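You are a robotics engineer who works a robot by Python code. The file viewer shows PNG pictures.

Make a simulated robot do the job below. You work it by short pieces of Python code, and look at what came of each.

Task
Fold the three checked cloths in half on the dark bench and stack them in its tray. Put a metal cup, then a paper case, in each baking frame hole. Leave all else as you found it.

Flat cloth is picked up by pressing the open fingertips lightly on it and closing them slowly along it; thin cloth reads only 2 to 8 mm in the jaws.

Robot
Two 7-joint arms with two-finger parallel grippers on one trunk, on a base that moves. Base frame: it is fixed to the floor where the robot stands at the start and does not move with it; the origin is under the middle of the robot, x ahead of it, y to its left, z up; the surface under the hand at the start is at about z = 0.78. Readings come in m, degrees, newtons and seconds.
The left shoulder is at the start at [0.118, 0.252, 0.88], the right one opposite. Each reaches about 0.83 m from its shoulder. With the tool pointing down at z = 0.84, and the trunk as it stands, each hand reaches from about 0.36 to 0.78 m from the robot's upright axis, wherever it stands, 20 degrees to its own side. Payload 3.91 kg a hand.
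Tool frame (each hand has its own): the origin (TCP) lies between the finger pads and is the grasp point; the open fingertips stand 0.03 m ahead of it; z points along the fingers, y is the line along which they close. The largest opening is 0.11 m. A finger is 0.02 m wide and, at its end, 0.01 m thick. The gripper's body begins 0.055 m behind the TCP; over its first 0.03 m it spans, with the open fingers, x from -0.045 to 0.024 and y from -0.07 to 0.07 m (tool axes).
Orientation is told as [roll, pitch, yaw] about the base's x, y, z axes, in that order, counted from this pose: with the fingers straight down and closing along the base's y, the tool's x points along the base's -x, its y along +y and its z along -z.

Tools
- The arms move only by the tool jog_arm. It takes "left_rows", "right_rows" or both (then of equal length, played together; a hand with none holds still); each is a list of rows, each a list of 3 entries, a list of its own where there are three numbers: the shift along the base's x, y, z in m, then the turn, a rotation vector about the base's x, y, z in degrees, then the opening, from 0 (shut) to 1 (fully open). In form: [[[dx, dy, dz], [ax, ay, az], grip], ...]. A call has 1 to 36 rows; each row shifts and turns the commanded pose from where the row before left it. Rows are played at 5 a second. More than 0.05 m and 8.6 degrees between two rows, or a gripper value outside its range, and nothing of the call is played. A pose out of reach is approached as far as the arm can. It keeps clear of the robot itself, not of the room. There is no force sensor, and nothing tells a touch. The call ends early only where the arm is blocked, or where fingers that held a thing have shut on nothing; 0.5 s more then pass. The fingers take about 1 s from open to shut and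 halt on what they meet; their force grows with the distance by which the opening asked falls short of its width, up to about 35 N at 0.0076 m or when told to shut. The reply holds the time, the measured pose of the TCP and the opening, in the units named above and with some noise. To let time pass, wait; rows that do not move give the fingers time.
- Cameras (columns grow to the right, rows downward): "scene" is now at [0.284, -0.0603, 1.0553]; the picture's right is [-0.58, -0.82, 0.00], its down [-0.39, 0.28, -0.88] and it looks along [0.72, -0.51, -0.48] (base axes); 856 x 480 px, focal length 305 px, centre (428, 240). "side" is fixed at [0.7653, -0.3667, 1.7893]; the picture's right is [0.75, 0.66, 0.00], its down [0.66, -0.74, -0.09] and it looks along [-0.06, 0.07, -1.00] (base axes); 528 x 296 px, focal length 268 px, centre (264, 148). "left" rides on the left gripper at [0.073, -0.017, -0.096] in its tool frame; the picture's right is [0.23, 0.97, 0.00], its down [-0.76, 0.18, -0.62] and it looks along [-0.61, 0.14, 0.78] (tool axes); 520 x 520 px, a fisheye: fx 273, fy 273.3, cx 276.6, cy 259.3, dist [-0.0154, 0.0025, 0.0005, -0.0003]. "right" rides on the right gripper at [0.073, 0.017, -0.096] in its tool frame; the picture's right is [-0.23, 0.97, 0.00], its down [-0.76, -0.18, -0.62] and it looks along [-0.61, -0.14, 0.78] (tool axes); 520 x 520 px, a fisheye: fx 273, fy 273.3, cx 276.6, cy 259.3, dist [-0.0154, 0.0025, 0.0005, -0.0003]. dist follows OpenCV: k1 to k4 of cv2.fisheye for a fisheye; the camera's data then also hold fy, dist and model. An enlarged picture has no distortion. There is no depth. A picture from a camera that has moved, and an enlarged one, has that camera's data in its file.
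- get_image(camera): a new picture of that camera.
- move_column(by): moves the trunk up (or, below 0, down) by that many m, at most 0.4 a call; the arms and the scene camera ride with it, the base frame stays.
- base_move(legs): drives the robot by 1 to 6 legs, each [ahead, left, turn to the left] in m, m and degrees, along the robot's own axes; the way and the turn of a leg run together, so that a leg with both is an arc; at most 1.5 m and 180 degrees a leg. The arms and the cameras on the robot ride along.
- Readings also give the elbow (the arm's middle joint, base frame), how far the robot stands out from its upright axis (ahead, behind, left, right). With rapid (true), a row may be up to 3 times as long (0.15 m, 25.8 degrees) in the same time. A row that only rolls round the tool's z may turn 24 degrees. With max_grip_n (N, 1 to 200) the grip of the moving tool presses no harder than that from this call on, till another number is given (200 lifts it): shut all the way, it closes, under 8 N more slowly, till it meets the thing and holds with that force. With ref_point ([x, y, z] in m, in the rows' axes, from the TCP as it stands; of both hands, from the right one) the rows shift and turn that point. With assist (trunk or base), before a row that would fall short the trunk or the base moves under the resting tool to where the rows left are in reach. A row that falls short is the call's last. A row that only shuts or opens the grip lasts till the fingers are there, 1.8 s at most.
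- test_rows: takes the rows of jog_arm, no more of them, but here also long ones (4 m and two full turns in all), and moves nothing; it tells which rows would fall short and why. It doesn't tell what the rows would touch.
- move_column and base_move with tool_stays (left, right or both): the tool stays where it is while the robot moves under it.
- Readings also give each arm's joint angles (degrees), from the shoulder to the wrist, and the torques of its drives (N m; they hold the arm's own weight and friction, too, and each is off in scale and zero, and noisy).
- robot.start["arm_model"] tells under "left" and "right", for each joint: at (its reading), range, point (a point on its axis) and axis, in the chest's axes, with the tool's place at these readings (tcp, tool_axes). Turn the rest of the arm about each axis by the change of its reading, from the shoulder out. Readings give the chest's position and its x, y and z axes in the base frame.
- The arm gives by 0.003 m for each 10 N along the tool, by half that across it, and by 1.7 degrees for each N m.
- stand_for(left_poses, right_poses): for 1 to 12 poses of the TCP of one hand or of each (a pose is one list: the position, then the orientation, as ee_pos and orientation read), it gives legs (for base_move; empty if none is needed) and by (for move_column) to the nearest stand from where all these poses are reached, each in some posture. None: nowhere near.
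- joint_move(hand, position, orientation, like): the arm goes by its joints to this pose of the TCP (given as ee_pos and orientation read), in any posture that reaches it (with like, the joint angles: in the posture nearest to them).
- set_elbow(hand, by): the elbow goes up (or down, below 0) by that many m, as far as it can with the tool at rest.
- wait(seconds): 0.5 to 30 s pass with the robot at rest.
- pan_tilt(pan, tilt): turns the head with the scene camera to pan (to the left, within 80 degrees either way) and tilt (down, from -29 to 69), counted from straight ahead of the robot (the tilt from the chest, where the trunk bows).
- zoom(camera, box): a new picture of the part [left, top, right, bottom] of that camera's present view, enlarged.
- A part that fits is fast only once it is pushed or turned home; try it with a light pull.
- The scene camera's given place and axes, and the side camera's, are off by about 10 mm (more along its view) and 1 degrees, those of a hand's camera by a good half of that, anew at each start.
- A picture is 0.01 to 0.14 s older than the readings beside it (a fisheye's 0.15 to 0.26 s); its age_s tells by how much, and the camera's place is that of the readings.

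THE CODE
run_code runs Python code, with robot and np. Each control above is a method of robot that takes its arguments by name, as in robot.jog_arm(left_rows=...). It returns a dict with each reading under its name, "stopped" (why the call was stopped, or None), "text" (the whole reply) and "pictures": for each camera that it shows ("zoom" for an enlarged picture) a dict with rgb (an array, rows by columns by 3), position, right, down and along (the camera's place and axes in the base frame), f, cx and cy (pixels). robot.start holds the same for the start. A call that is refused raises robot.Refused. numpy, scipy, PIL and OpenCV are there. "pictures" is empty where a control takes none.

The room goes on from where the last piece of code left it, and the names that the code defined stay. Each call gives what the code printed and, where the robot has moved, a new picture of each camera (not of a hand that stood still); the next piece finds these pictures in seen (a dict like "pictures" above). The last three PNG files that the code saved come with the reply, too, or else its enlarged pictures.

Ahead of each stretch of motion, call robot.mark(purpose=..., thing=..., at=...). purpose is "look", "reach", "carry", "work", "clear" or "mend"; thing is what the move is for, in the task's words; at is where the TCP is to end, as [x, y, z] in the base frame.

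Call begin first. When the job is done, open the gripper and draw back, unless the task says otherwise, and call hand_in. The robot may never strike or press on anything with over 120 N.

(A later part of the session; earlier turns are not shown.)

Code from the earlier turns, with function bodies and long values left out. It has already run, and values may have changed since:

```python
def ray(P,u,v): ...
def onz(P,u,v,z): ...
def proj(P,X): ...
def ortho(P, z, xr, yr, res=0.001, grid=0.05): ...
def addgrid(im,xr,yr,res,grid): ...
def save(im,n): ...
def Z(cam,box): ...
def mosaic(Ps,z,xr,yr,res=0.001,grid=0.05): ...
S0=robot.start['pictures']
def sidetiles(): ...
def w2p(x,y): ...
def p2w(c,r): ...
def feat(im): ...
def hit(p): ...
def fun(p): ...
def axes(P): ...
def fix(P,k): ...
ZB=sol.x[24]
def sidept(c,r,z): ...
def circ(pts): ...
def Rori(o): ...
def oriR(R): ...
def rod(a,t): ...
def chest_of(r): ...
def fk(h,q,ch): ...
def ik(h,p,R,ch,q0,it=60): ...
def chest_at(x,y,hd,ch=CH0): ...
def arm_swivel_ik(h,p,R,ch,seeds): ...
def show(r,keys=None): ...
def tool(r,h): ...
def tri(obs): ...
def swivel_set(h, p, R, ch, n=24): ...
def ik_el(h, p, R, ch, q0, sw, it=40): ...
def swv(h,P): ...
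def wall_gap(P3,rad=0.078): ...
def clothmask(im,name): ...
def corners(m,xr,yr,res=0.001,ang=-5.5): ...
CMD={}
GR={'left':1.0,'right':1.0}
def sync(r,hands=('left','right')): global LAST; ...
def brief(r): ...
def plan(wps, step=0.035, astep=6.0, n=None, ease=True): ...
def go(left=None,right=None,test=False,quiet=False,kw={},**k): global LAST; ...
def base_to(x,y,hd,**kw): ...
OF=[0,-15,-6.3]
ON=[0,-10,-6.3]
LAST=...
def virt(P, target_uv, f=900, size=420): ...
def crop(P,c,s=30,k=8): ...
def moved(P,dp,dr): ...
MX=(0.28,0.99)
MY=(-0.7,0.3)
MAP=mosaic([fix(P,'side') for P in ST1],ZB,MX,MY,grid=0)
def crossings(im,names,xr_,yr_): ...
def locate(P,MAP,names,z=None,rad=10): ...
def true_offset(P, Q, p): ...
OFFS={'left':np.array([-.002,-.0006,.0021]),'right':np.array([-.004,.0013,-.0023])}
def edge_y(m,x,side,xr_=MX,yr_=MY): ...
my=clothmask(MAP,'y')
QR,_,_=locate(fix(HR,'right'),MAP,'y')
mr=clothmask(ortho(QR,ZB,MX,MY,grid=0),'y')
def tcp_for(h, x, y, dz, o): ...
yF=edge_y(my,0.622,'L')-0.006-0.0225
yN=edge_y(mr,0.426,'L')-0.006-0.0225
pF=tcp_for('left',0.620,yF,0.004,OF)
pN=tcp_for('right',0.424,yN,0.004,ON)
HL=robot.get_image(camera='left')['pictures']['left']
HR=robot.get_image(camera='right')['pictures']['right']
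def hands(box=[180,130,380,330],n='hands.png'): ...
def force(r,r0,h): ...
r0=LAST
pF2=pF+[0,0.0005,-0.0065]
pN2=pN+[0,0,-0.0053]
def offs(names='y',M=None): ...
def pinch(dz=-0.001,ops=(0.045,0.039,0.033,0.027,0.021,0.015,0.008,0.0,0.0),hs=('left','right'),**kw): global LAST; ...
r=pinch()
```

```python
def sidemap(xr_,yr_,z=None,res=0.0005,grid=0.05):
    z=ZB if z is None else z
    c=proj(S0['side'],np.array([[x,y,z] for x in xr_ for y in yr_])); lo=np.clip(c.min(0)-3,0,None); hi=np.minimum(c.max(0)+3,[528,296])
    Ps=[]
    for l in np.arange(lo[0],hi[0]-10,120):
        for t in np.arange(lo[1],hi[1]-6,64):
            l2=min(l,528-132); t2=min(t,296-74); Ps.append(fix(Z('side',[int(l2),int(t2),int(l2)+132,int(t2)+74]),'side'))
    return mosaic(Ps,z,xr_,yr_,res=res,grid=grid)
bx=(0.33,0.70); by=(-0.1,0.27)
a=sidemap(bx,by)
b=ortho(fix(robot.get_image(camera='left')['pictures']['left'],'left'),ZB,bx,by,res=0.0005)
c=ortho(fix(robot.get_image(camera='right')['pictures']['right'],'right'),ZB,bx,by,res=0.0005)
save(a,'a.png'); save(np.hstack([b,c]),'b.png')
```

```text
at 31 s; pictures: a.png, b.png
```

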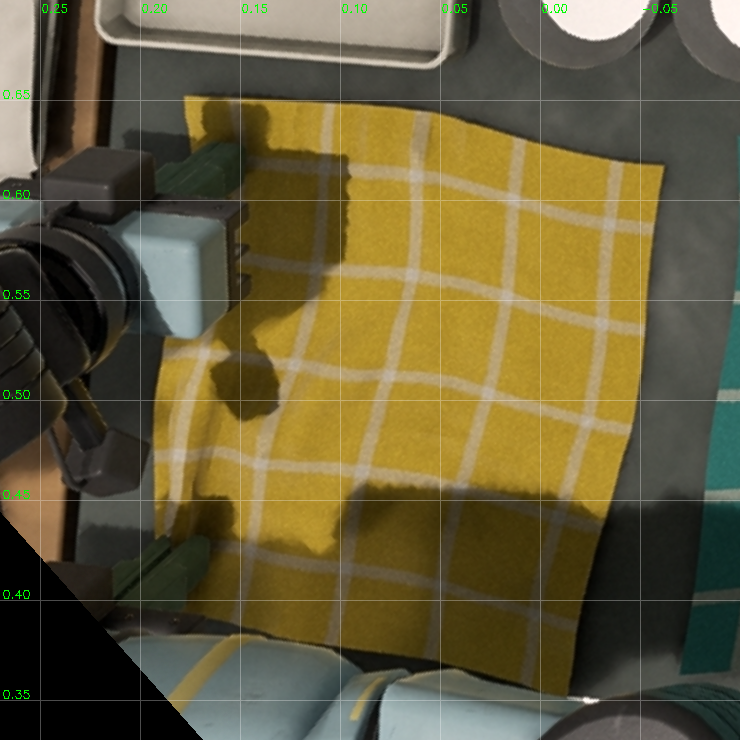

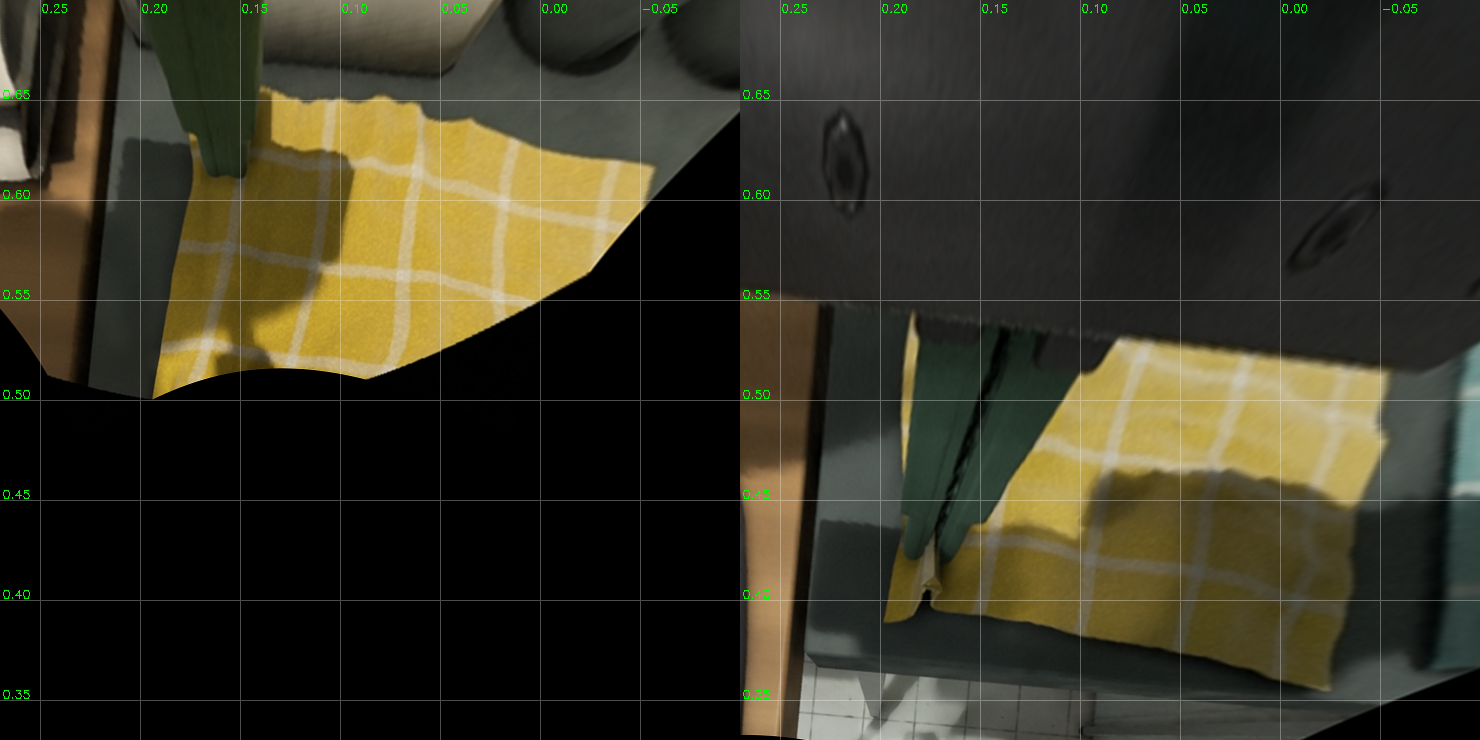

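```python
def pinch(dz=-0.002,w=0.045,hs=('left','right'),n=9,**kw):
    global LAST
    ops=list(np.linspace(w,0.013,n))[1:]+[0.006,0.0,0.0]
    rows=[[[0,0,dz/(len(ops)-1) if i<len(ops)-1 else 0],[0,0,0],o/0.11] for i,o in enumerate(ops)]
    r=robot.jog_arm(**{h+'_rows':rows for h in hs},**kw); LAST=r
    for h in hs: CMD[h]=(CMD[h][0]+[0,0,dz],CMD[h][1]); GR[h]=0
    brief(r); return r
pL=np.array([0.612,0.1455,0.8068])
robot.mark(purpose='mend',thing='yellow checked cloth: pinch the far corner again',at=pL.tolist())
go(left=[([0.614,0.155,0.818],None,0.0),([0.612,0.1455,0.82],None,0.045)],n=5,quiet=True)
r=go(left=[(pL,None,0.045)],n=4)
print('F',force(r,r0,'left').round(1))
a=Z('left',[180,130,380,330])['rgb']
r=pinch(dz=-0.0012,hs=('left',))
print('F',force(r,r0,'left').round(1))
save(np.hstack([a,Z('left',[180,130,380,330])['rgb']]),'a.png')
```

```text
t 33.5 stopped None ["left joints allow a turn about the tool's z of: [230.0, -110.0]"]
  left [0.6115 0.1449 0.8104] [0.2, -15.1, -6.4] open 0.0454 elbow [0.411 0.397 1.1  ]  q [116, 16, -110, 80, 77, -62, 64]
  right [0.4223 0.1762 0.8156] [0.3, -10.4, -6.8] open 0.0023 elbow [ 0.399 -0.129  1.015] gap 0.438 q [100, -2, -93, 94, 61, -92, 104]
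F [-0.8  1.6  3.9]
t 38.1 stopped stopped in row 9 (left hand): the held thing left the tool; the commanded pose is now the measured one ["left joints allow a turn about the tool's z of: [230.0, -110.0]", 'stopped in row 9 (left hand): the held thing left the tool; the commanded pose is now the measured one']
  left [0.6114 0.1433 0.8103] [-0.1, -15.2, -6.5] open 0.0034 elbow [0.411 0.397 1.099]  q [116, 16, -110, 81, 77, -62, 64]
  right [0.4223 0.1761 0.816 ] [0.3, -10.3, -6.7] open 0.0023 elbow [ 0.399 -0.129  1.014] gap 0.438 q [100, -2, -93, 94, 61, -92, 104]
F [-0.7  0.8  0.1]
at 38 s; pictures: scene, left, side, a.png
```

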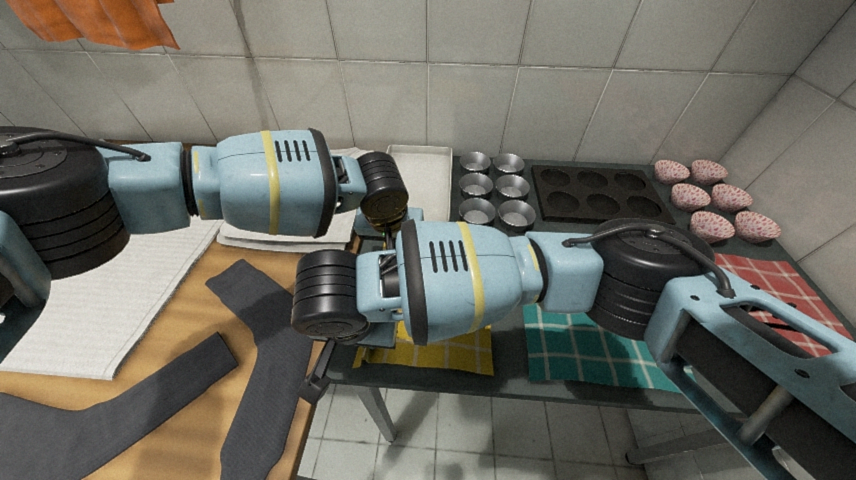

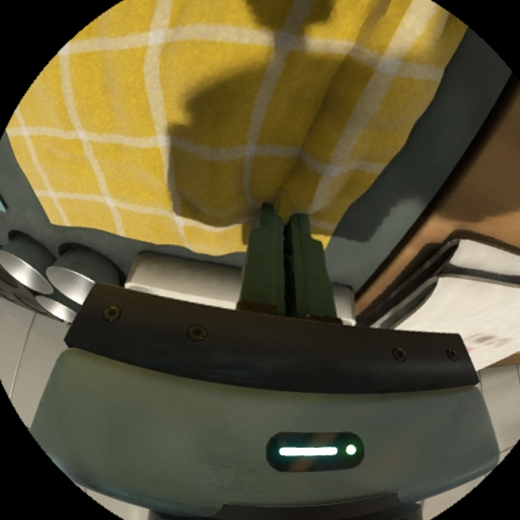

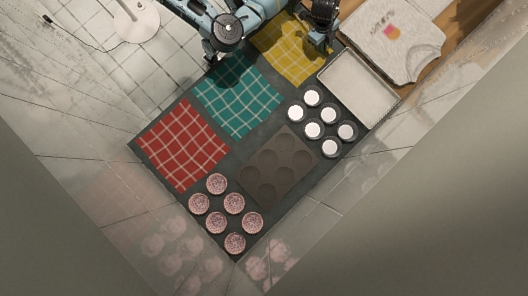

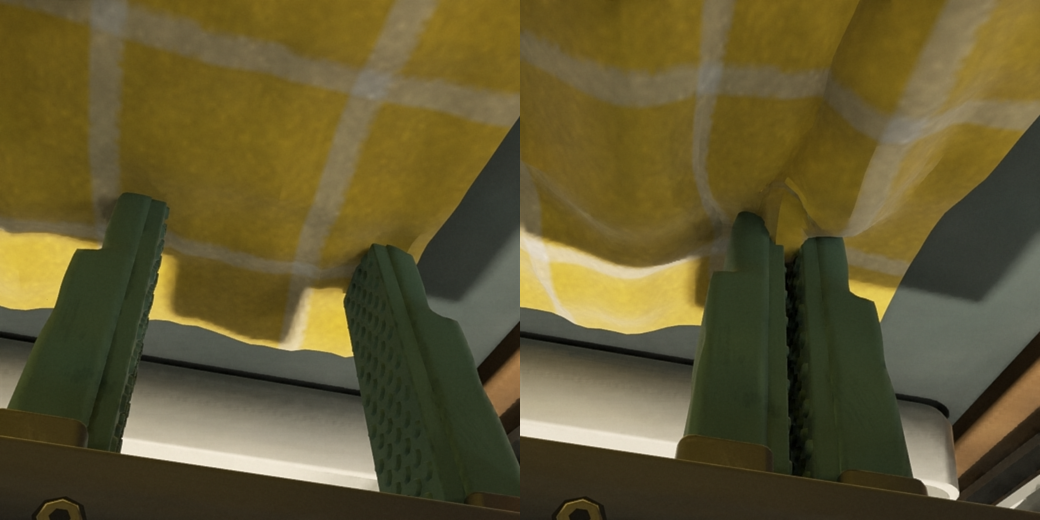

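```python
sync(LAST,('left',))
r=robot.jog_arm(left_rows=[[[0,0,0],[0,0,0],0.0]]); LAST=r; GR['left']=0; brief(r)
save(sidemap(bx,by),'a.png'); hands([150,100,410,360])
```

```text
t 43.4 stopped None ["left joints allow a turn about the tool's z of: [230.0, -110.0]"]
  left [0.6116 0.1438 0.8102] [-0.2, -15.2, -6.5] open 0.0023 elbow [0.411 0.398 1.099]  q [116, 16, -110, 81, 77, -62, 64]
  right [0.4224 0.1761 0.8159] [0.3, -10.3, -6.7] open 0.0023 elbow [ 0.399 -0.129  1.014] gap 0.438 q [100, -2, -93, 94, 61, -92, 104]
at 43 s; pictures: scene, left, side, a.png, hands.png
```

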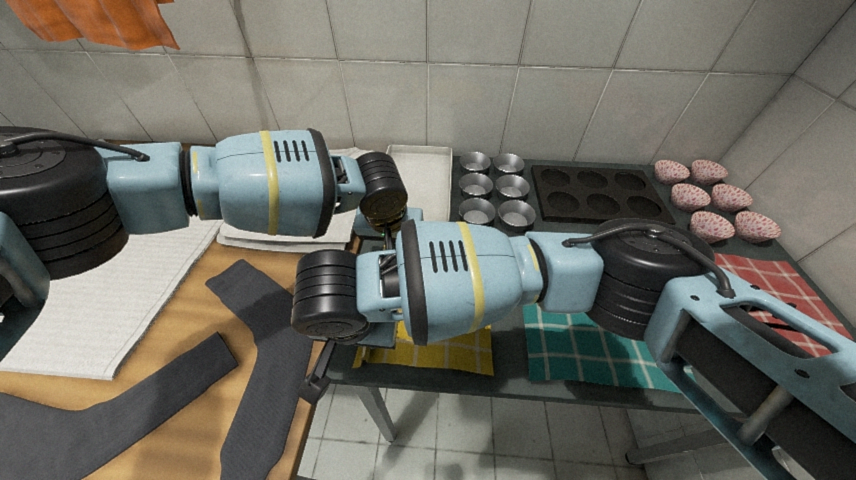

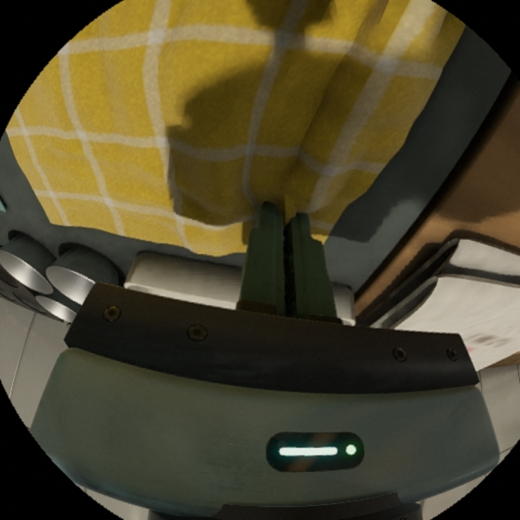

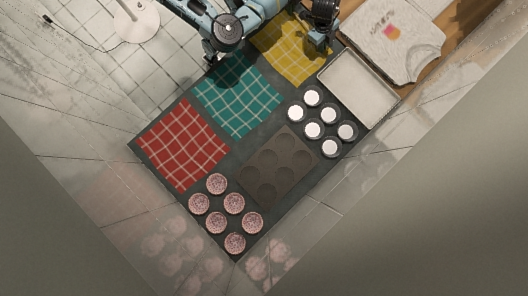

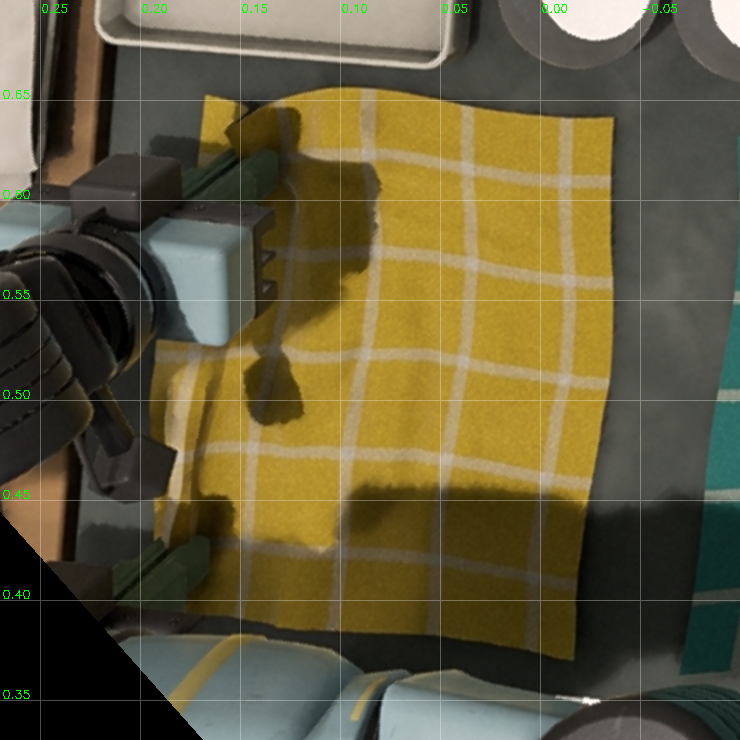

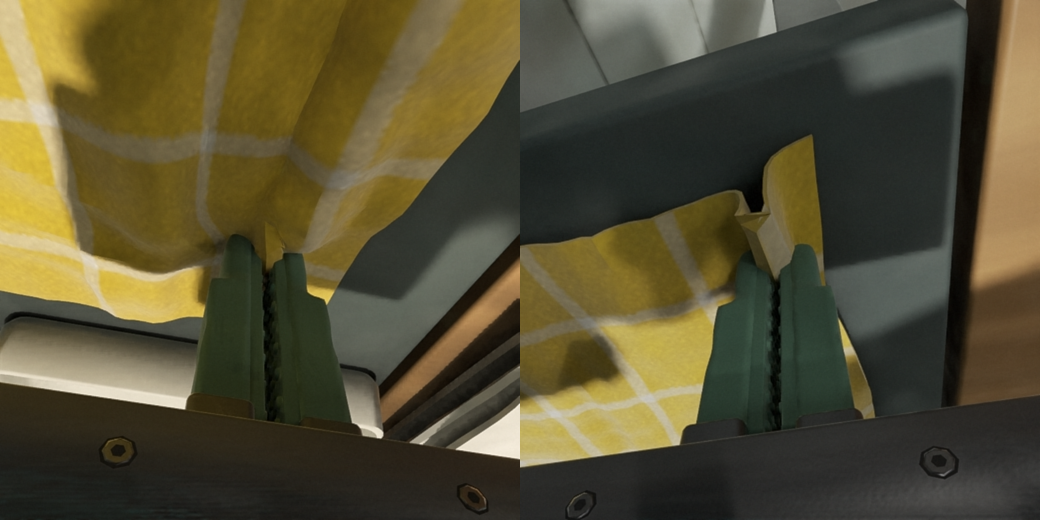

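```python
sync(LAST)
A0={h:CMD[h][0].copy() for h in CMD}
lf=np.array([0.075,0.997,0]); up=np.array([0,0,1.])
RAD={'left':0.0575,'right':0.072}
def arc(h,th,H=0.065): return A0[h]-lf*RAD[h]*(1-np.cos(np.radians(th)))+up*H*np.sin(np.radians(th))
robot.mark(purpose='work',thing='yellow checked cloth: fold it in half',at=arc('left',180).tolist())
r=go(left=[(arc('left',t),OF,0) for t in (30,60,90,110)],right=[(arc('right',t),ON,0) for t in (30,60,90,110)],step=0.015)
save(sidemap(bx,by),'a.png'); hands([130,60,430,360])
```

```text
t 46.1 stopped None ["left joints allow a turn about the tool's z of: [230.0, -110.0]", "right joints allow a turn about the tool's z of: [70.0, -280.0]"]
  left [0.6062 0.0667 0.8708] [-0.1, -15.2, -6.5] open 0.0023 elbow [0.418 0.339 1.126]  q [120, 6, -105, 76, 82, -69, 66]
  right [0.4155 0.0803 0.8763] [0.1, -10.1, -6.4] open 0.0023 elbow [ 0.405 -0.223  1.041] gap 0.345 q [103, 14, -87, 114, 67, -98, 105]
at 46 s; pictures: scene, right, left, side, a.png, hands.png
```

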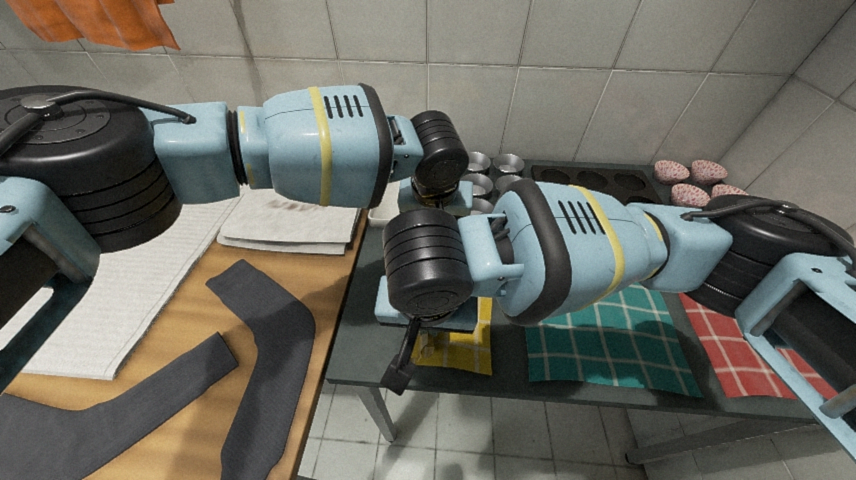

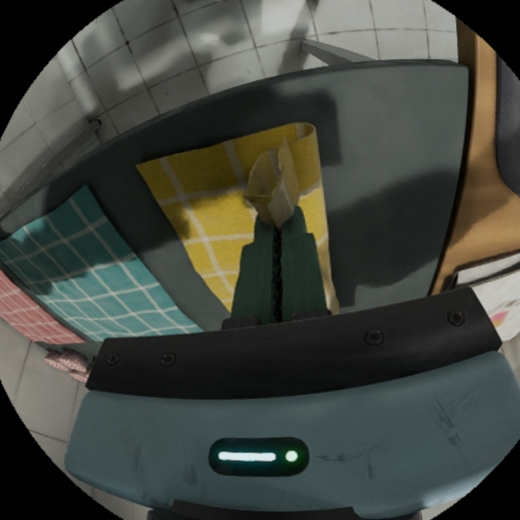

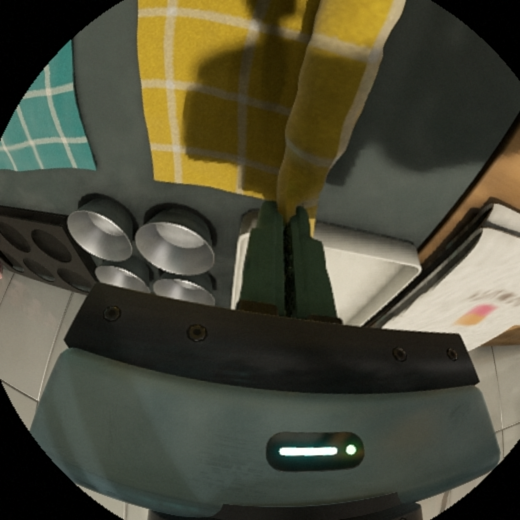

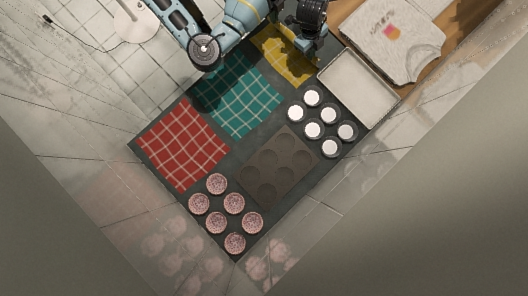

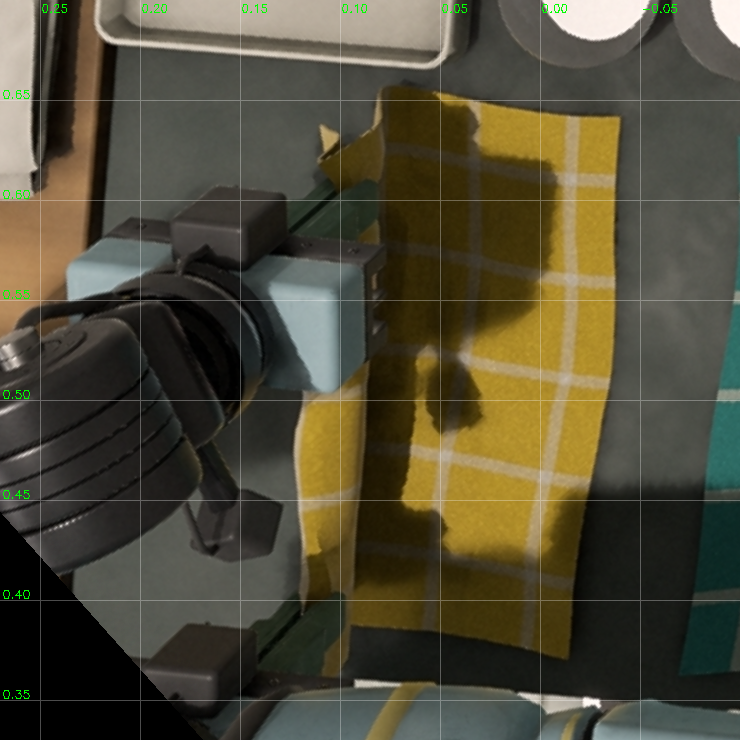

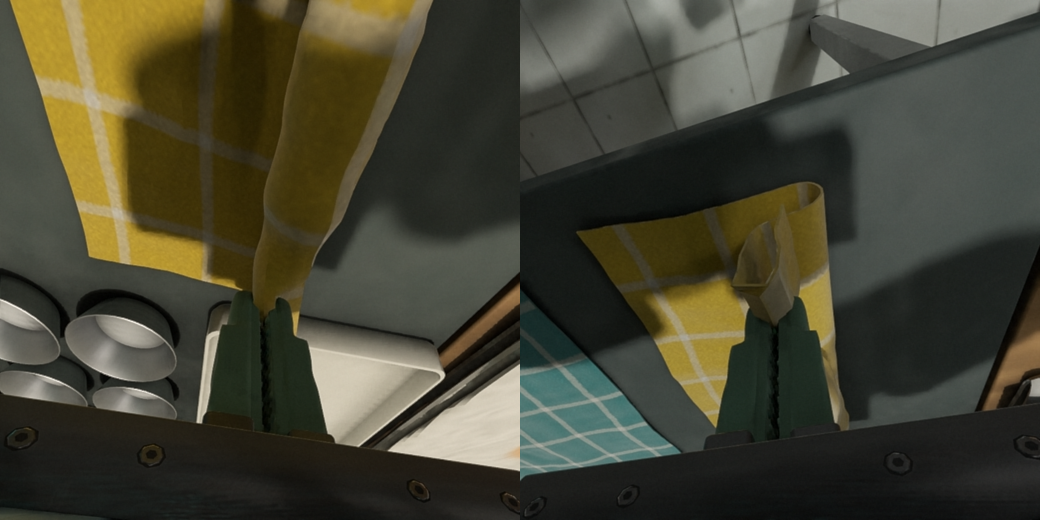

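```python
def rolled(o,a): return Rori(o)@rod([1,0,0],np.radians(-a))
def tip_tcp(h,tip,R): return np.array(tip)-0.03*R[:,2]-OFFS[h]
RF=rolled(OF,20); RN=rolled(ON,20); print(RF[:,2],RN[:,2])
eF=tip_tcp('left',[0.611,0.021,ZB+0.014],RF); eN=tip_tcp('right',[0.411,0.030,ZB+0.014],RN)
mF=tip_tcp('left',[0.612,0.038,ZB+0.04],rolled(OF,12)); mN=tip_tcp('right',[0.413,0.048,ZB+0.04],rolled(ON,12))
L=[(mF,rolled(OF,12),0),(eF,RF,0)]; Rr=[(mN,rolled(ON,12),0),(eN,RN,0)]
t=go(left=L,right=Rr,step=0.015,test=True)
if 'short' not in t:
    go(left=L,right=Rr,step=0.015)
    hands([130,60,430,360],'b.png')
    robot.mark(purpose='clear',thing='yellow checked cloth',at=(eF+[0,-0.01,0.06]).tolist())
    go(left=[(eF+[0,-0.003,0.002],None,0.03),(eF+[0,-0.012,0.025],None,0.045),(eF+[0,0.01,0.06],OF,0.045)],right=[(eN+[0,-0.003,0.002],None,0.03),(eN+[0,-0.012,0.025],None,0.045),(eN+[0,0.01,0.06],ON,0.045)],n=9)
    save(sidemap(bx,by),'a.png'); hands([100,0,460,360])
```

```text
[ 0.27927293  0.31326615 -0.90767337] [ 0.19972183  0.32204867 -0.92541658]
test 7 rows: every row is in reach
t 49.0 stopped None ["left joints allow a turn about the tool's z of: [90.0, -110.0]", "right joints allow a turn about the tool's z of: [120.0, -320.0]"]
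  left [0.6047 0.0119 0.821 ] [20.2, -15.0, -6.4] open 0.0023 elbow [0.384 0.207 1.04 ]  q [103, -17, -91, 44, 54, -92, 60]
  right [0.4098 0.0191 0.8259] [19.8, -10.2, -6.6] open 0.0023 elbow [ 0.342 -0.348  0.999] gap 0.215 q [92, 37, -87, 128, 54, -74, 96]
!! off target left [ 0.0002 -0.0129 -0.0582]
!! off target right [ 0.0004 -0.0209 -0.0382]
t 49.8 stopped None ["left hand out of reach, approached as far as the arm can: row 2 (row 2: the arm would meet the robot's body; short by 0.019 m and 0.0 degrees)", "left joints allow a turn about the tool's z of: [10.0, -100.0]", "right joints allow a turn about the tool's z of: [100.0, -200.0]"]
  left [0.6048 0.0093 0.8235] [20.2, -15.0, -6.4] open 0.0424 elbow [0.383 0.203 1.042]  q [103, -18, -90, 44, 54, -92, 59]
  right [0.4094 0.0081 0.8484] [20.3, -10.2, -6.6] open 0.0422 elbow [ 0.338 -0.361  1.011] gap 0.202 q [94, 40, -84, 130, 58, -75, 95]
at 50 s; pictures: scene, right, left, side, b.png, a.png, hands.png
```

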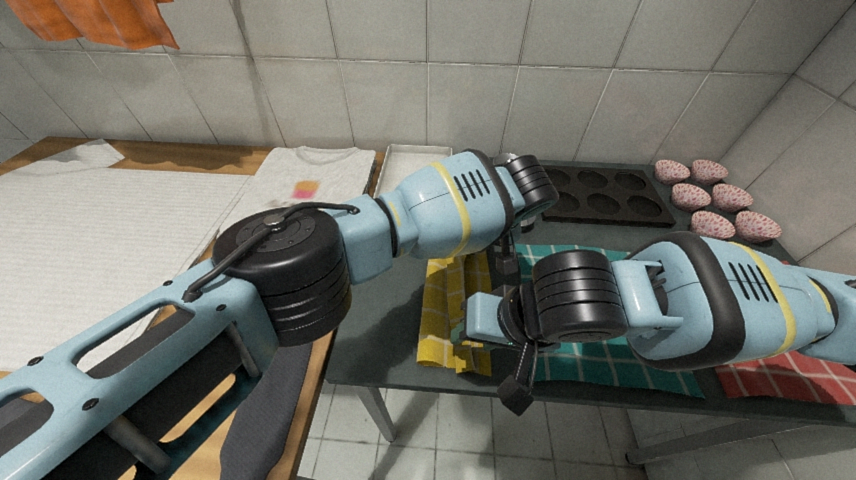

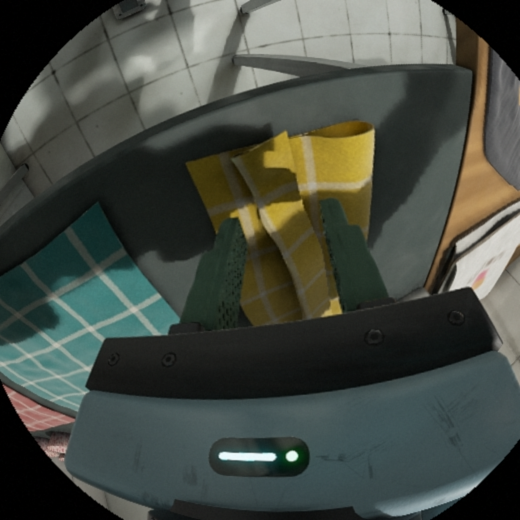

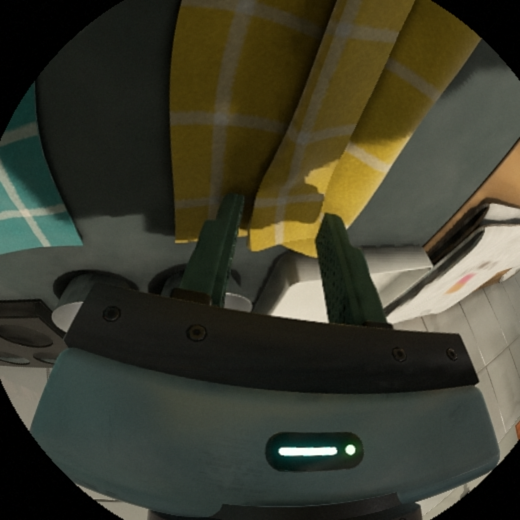

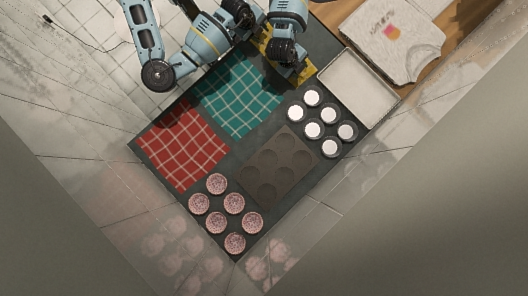

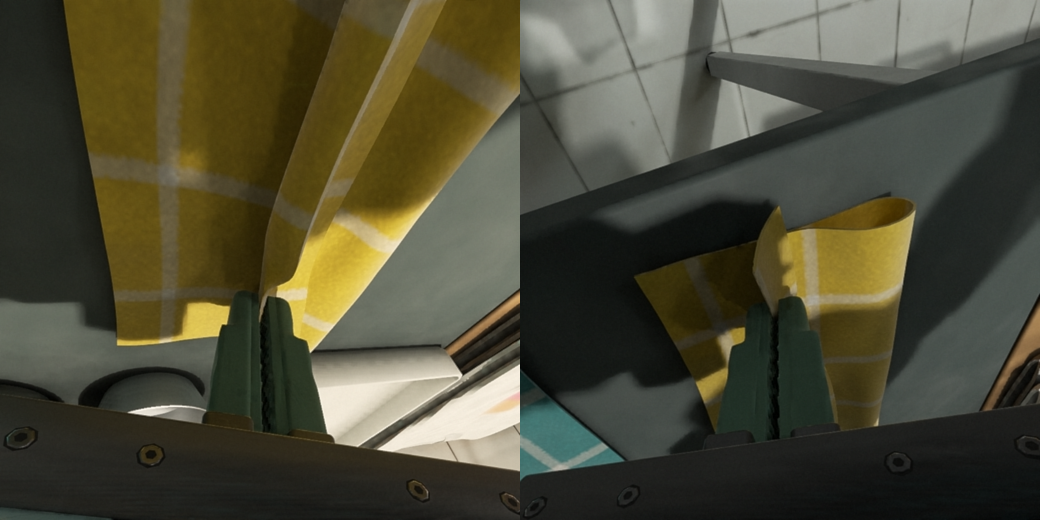

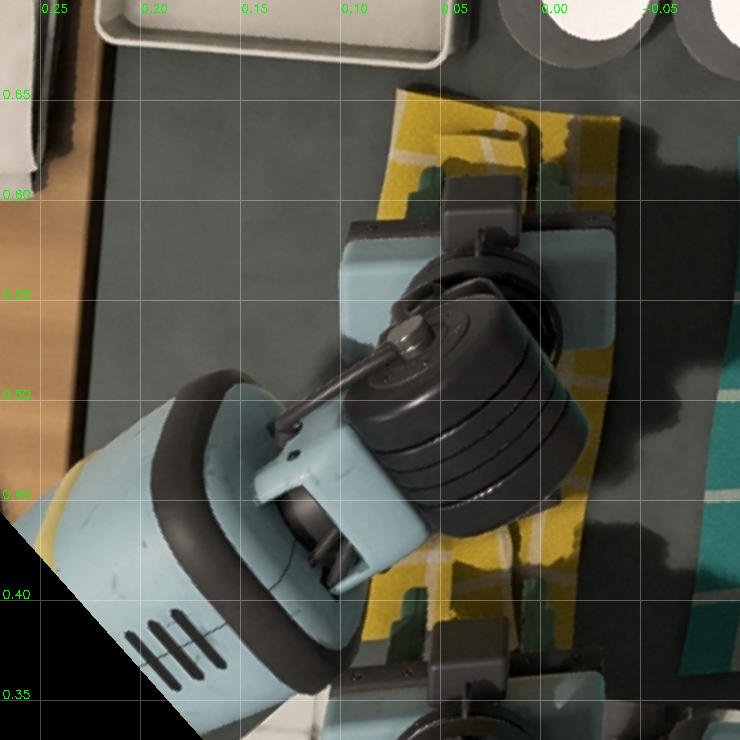

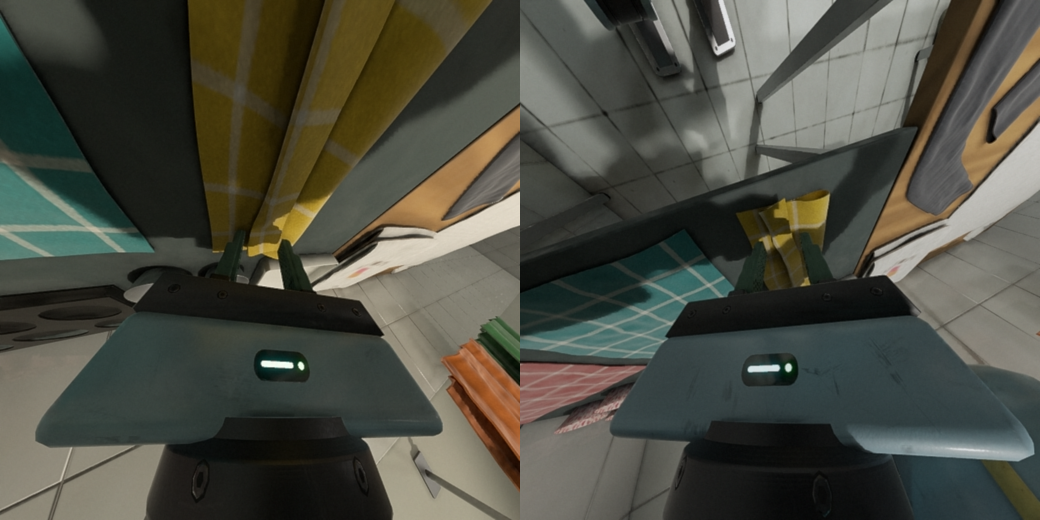

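```python
sync(LAST); GR['left']=GR['right']=0.0424/0.11
def hc(h): return fix(robot.get_image(camera=h)['pictures'][h],h)
def hortho(h,z,xr_,yr_,res=0.0005):
    P=hc(h); P['position']=P['position']+OFFS[h]; return ortho(P,z,xr_,yr_,res=res,grid=0.02)
b2x=(0.35,0.68); b2y=(-0.07,0.13)
save(np.hstack([hortho('left',ZB+0.006,b2x,b2y),hortho('right',ZB+0.006,b2x,b2y)]),'a.png')
def pad_tcp(h,x,y,dz,R,w):
    # TCP that puts the left finger's pad edge at x,y with its lowest corner dz over the cloth
    p=np.array([x,y,ZB+dz])-0.03*R[:,2]-w/2*R[:,1]; p[2]+=0.0093*abs(R[2,0])+max(0,-0.006*R[2,1]); return p-OFFS[h]
RF=rolled(OF,-12); RN=rolled(ON,-12); w=0.065
def sweep(h,x,y0,y1,R):
    return [(pad_tcp(h,x,y0+0.006,0.028,R,w),R,w),(pad_tcp(h,x,y0,0.0035,R,w),R,w)],[(pad_tcp(h,x-0.003,(y0+y1)/2,0.0035,R,w),R,w),(pad_tcp(h,x-0.005,y1,0.005,R,w),R,w),(pad_tcp(h,x-0.006,y1-0.008,0.03,R,w),R,w)]
L1,L2=sweep('left',0.60,0.058,-0.012,RF); R1,R2=sweep('right',0.42,0.055,-0.005,RN)
go(left=L1+L2,right=R1+R2,step=0.02,test=True)
```

```text
test 15 rows: every row is in reach
at 50 s; pictures: scene, side, a.png
```

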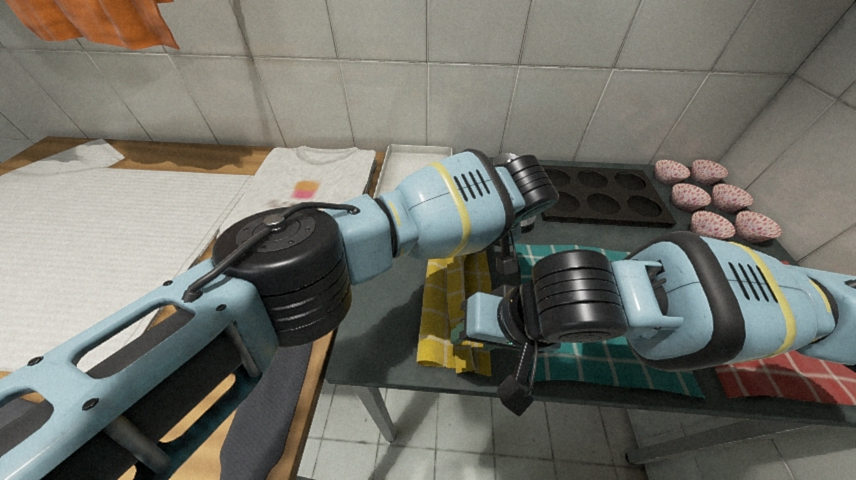

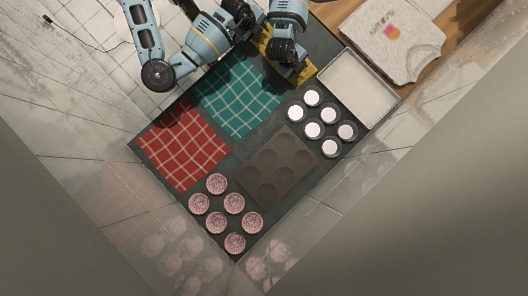

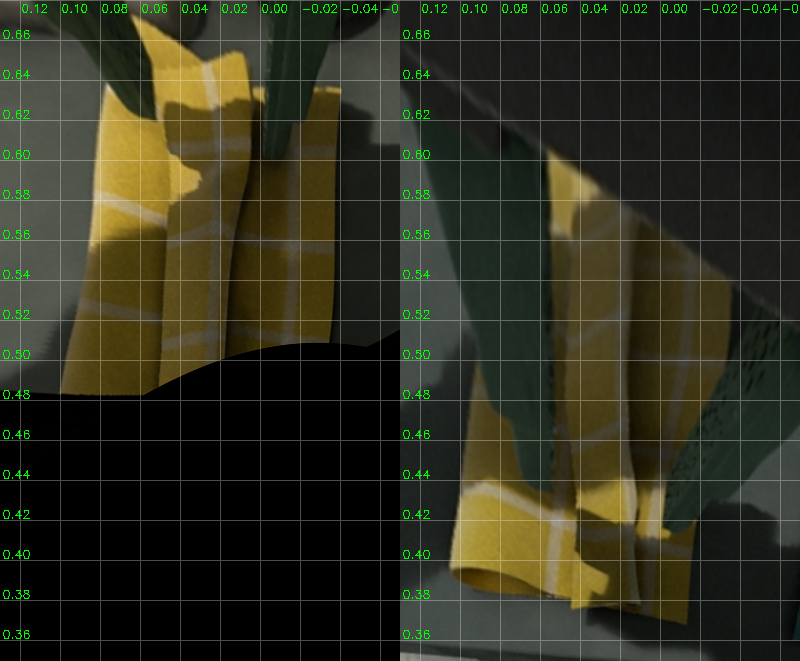

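```python
L1,L2=sweep('left',0.60,0.053,-0.014,RF); R1,R2=sweep('right',0.42,0.05,-0.006,RN)
robot.mark(purpose='work',thing='yellow checked cloth: smooth the turned-back edge',at=L2[-1][0].tolist())
go(left=L1+L2[:2],right=R1+R2[:2],step=0.016)
hands([130,60,430,360],'b.png')
save(np.hstack([hortho('left',ZB+0.006,b2x,b2y),hortho('right',ZB+0.006,b2x,b2y)]),'a.png')
```

```text
t 53.2 stopped None ["left joints allow a turn about the tool's z of: [230.0, -130.0]", "right joints allow a turn about the tool's z of: [70.0, -280.0]"]
  left [ 0.5847 -0.0385  0.8242] [-12.0, -15.0, -6.4] open 0.0653 elbow [0.393 0.277 1.007]  q [97, -4, -79, 64, 58, -74, 59]
  right [ 0.4107 -0.0326  0.8276] [-12.1, -9.6, -6.3] open 0.0653 elbow [ 0.389 -0.295  1.055] gap 0.272 q [106, 27, -99, 121, 67, -97, 104]
at 53 s; pictures: scene, right, left, side, b.png, a.png
```

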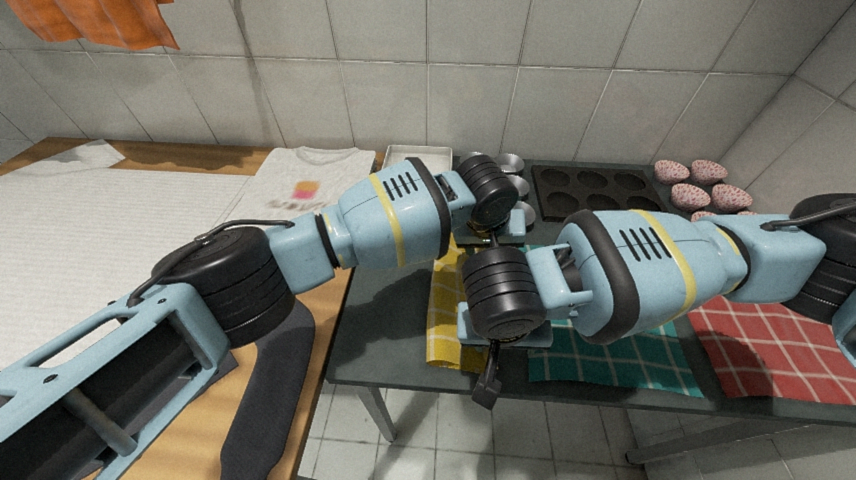

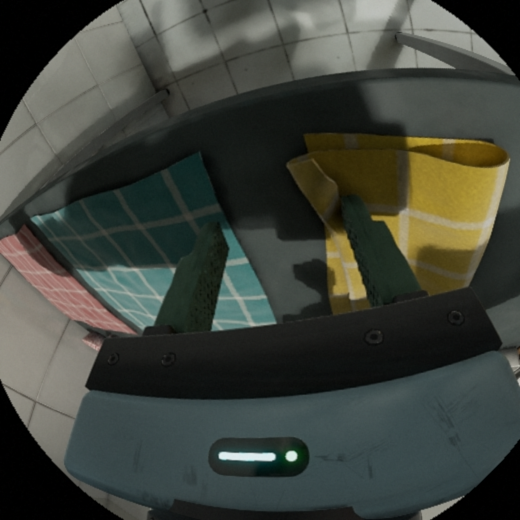

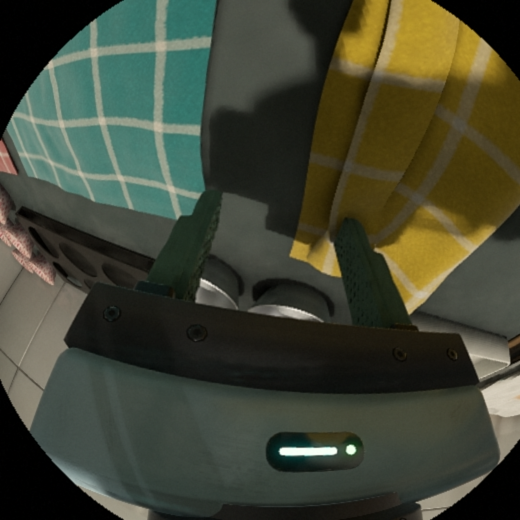

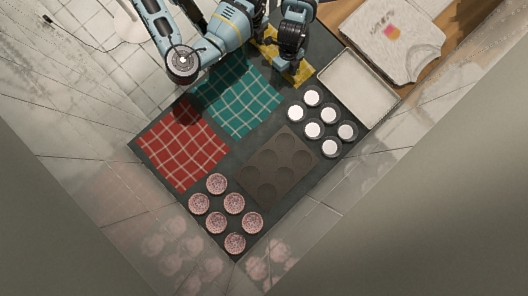

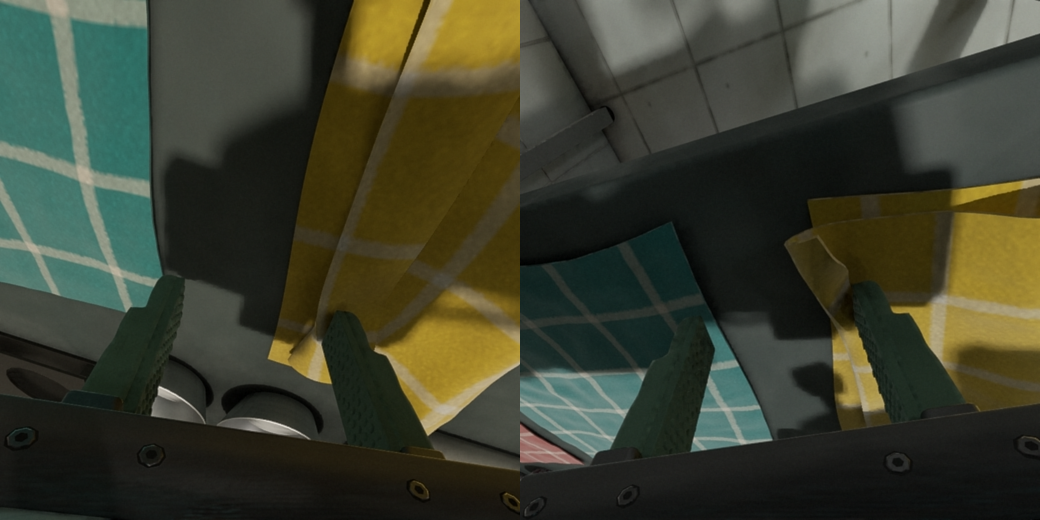

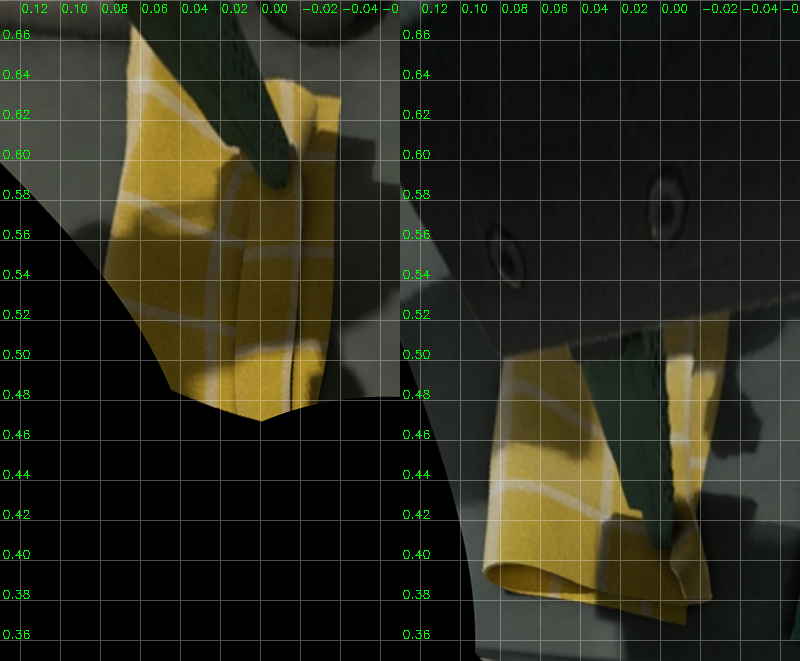

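```python
hF=tcp_for('left',0.612,0.075,0.05,OF); hN=tcp_for('right',0.42,0.093,0.05,ON)
robot.mark(purpose='reach',thing='yellow checked cloth, its crease',at=hF.tolist())
c={h:CMD[h][0] for h in CMD}
L=[(c['left']+[0,-0.008,0.012],None,0.065),(c['left']+[0.003,0.0,0.04],None,0.06),(hF,OF,0.055)]
Rr=[(c['right']+[0,-0.012,0.01],None,0.065),(c['right']+[0,0.0,0.04],None,0.06),(hN,ON,0.055)]
t=go(left=L,right=Rr,test=True,step=0.025)
if 'short' not in t:
    go(left=L,right=Rr,step=0.025)
    r=robot.base_move(legs=[[0.0,-0.05,0],[0.085,-0.045,0]],tool_stays='both'); sync(r); print(r['robot x, y, heading'],r['chest position']); brief(r)
    save(sidemap(bx,by),'b.png')
    save(np.hstack([hortho('left',ZB+0.006,b2x,b2y),hortho('right',ZB+0.006,b2x,b2y)]),'a.png')
```

```text
test 9 rows: every row is in reach
t 55.5 stopped None ["left joints allow a turn about the tool's z of: [230.0, -130.0]", "right joints allow a turn about the tool's z of: [80.0, -280.0]"]
  left [0.6069 0.0762 0.8625] [-0.2, -14.9, -6.1] open 0.0554 elbow [0.406 0.35  1.035]  q [102, 8, -80, 76, 60, -86, 60]
  right [0.4187 0.0926 0.8655] [-0.5, -9.6, -6.2] open 0.0565 elbow [ 0.411 -0.21   1.061] gap 0.358 q [108, 12, -92, 111, 70, -93, 106]
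[0.1071, -0.0178, -0.1] [0.153, -0.0155, 1.1311]
t 59.7 stopped None []
  left [0.6073 0.0757 0.8624] [-0.2, -14.9, -6.1] open 0.0554 elbow [0.46  0.373 1.026]  q [99, 29, -80, 108, 60, -90, 70]
  right [0.4196 0.0921 0.8656] [-0.5, -9.7, -6.2] open 0.0565 elbow [ 0.489 -0.194  1.049] gap 0.380 q [106, -7, -93, 107, 70, -97, 120]
at 60 s; pictures: scene, right, left, side, b.png, a.png
```

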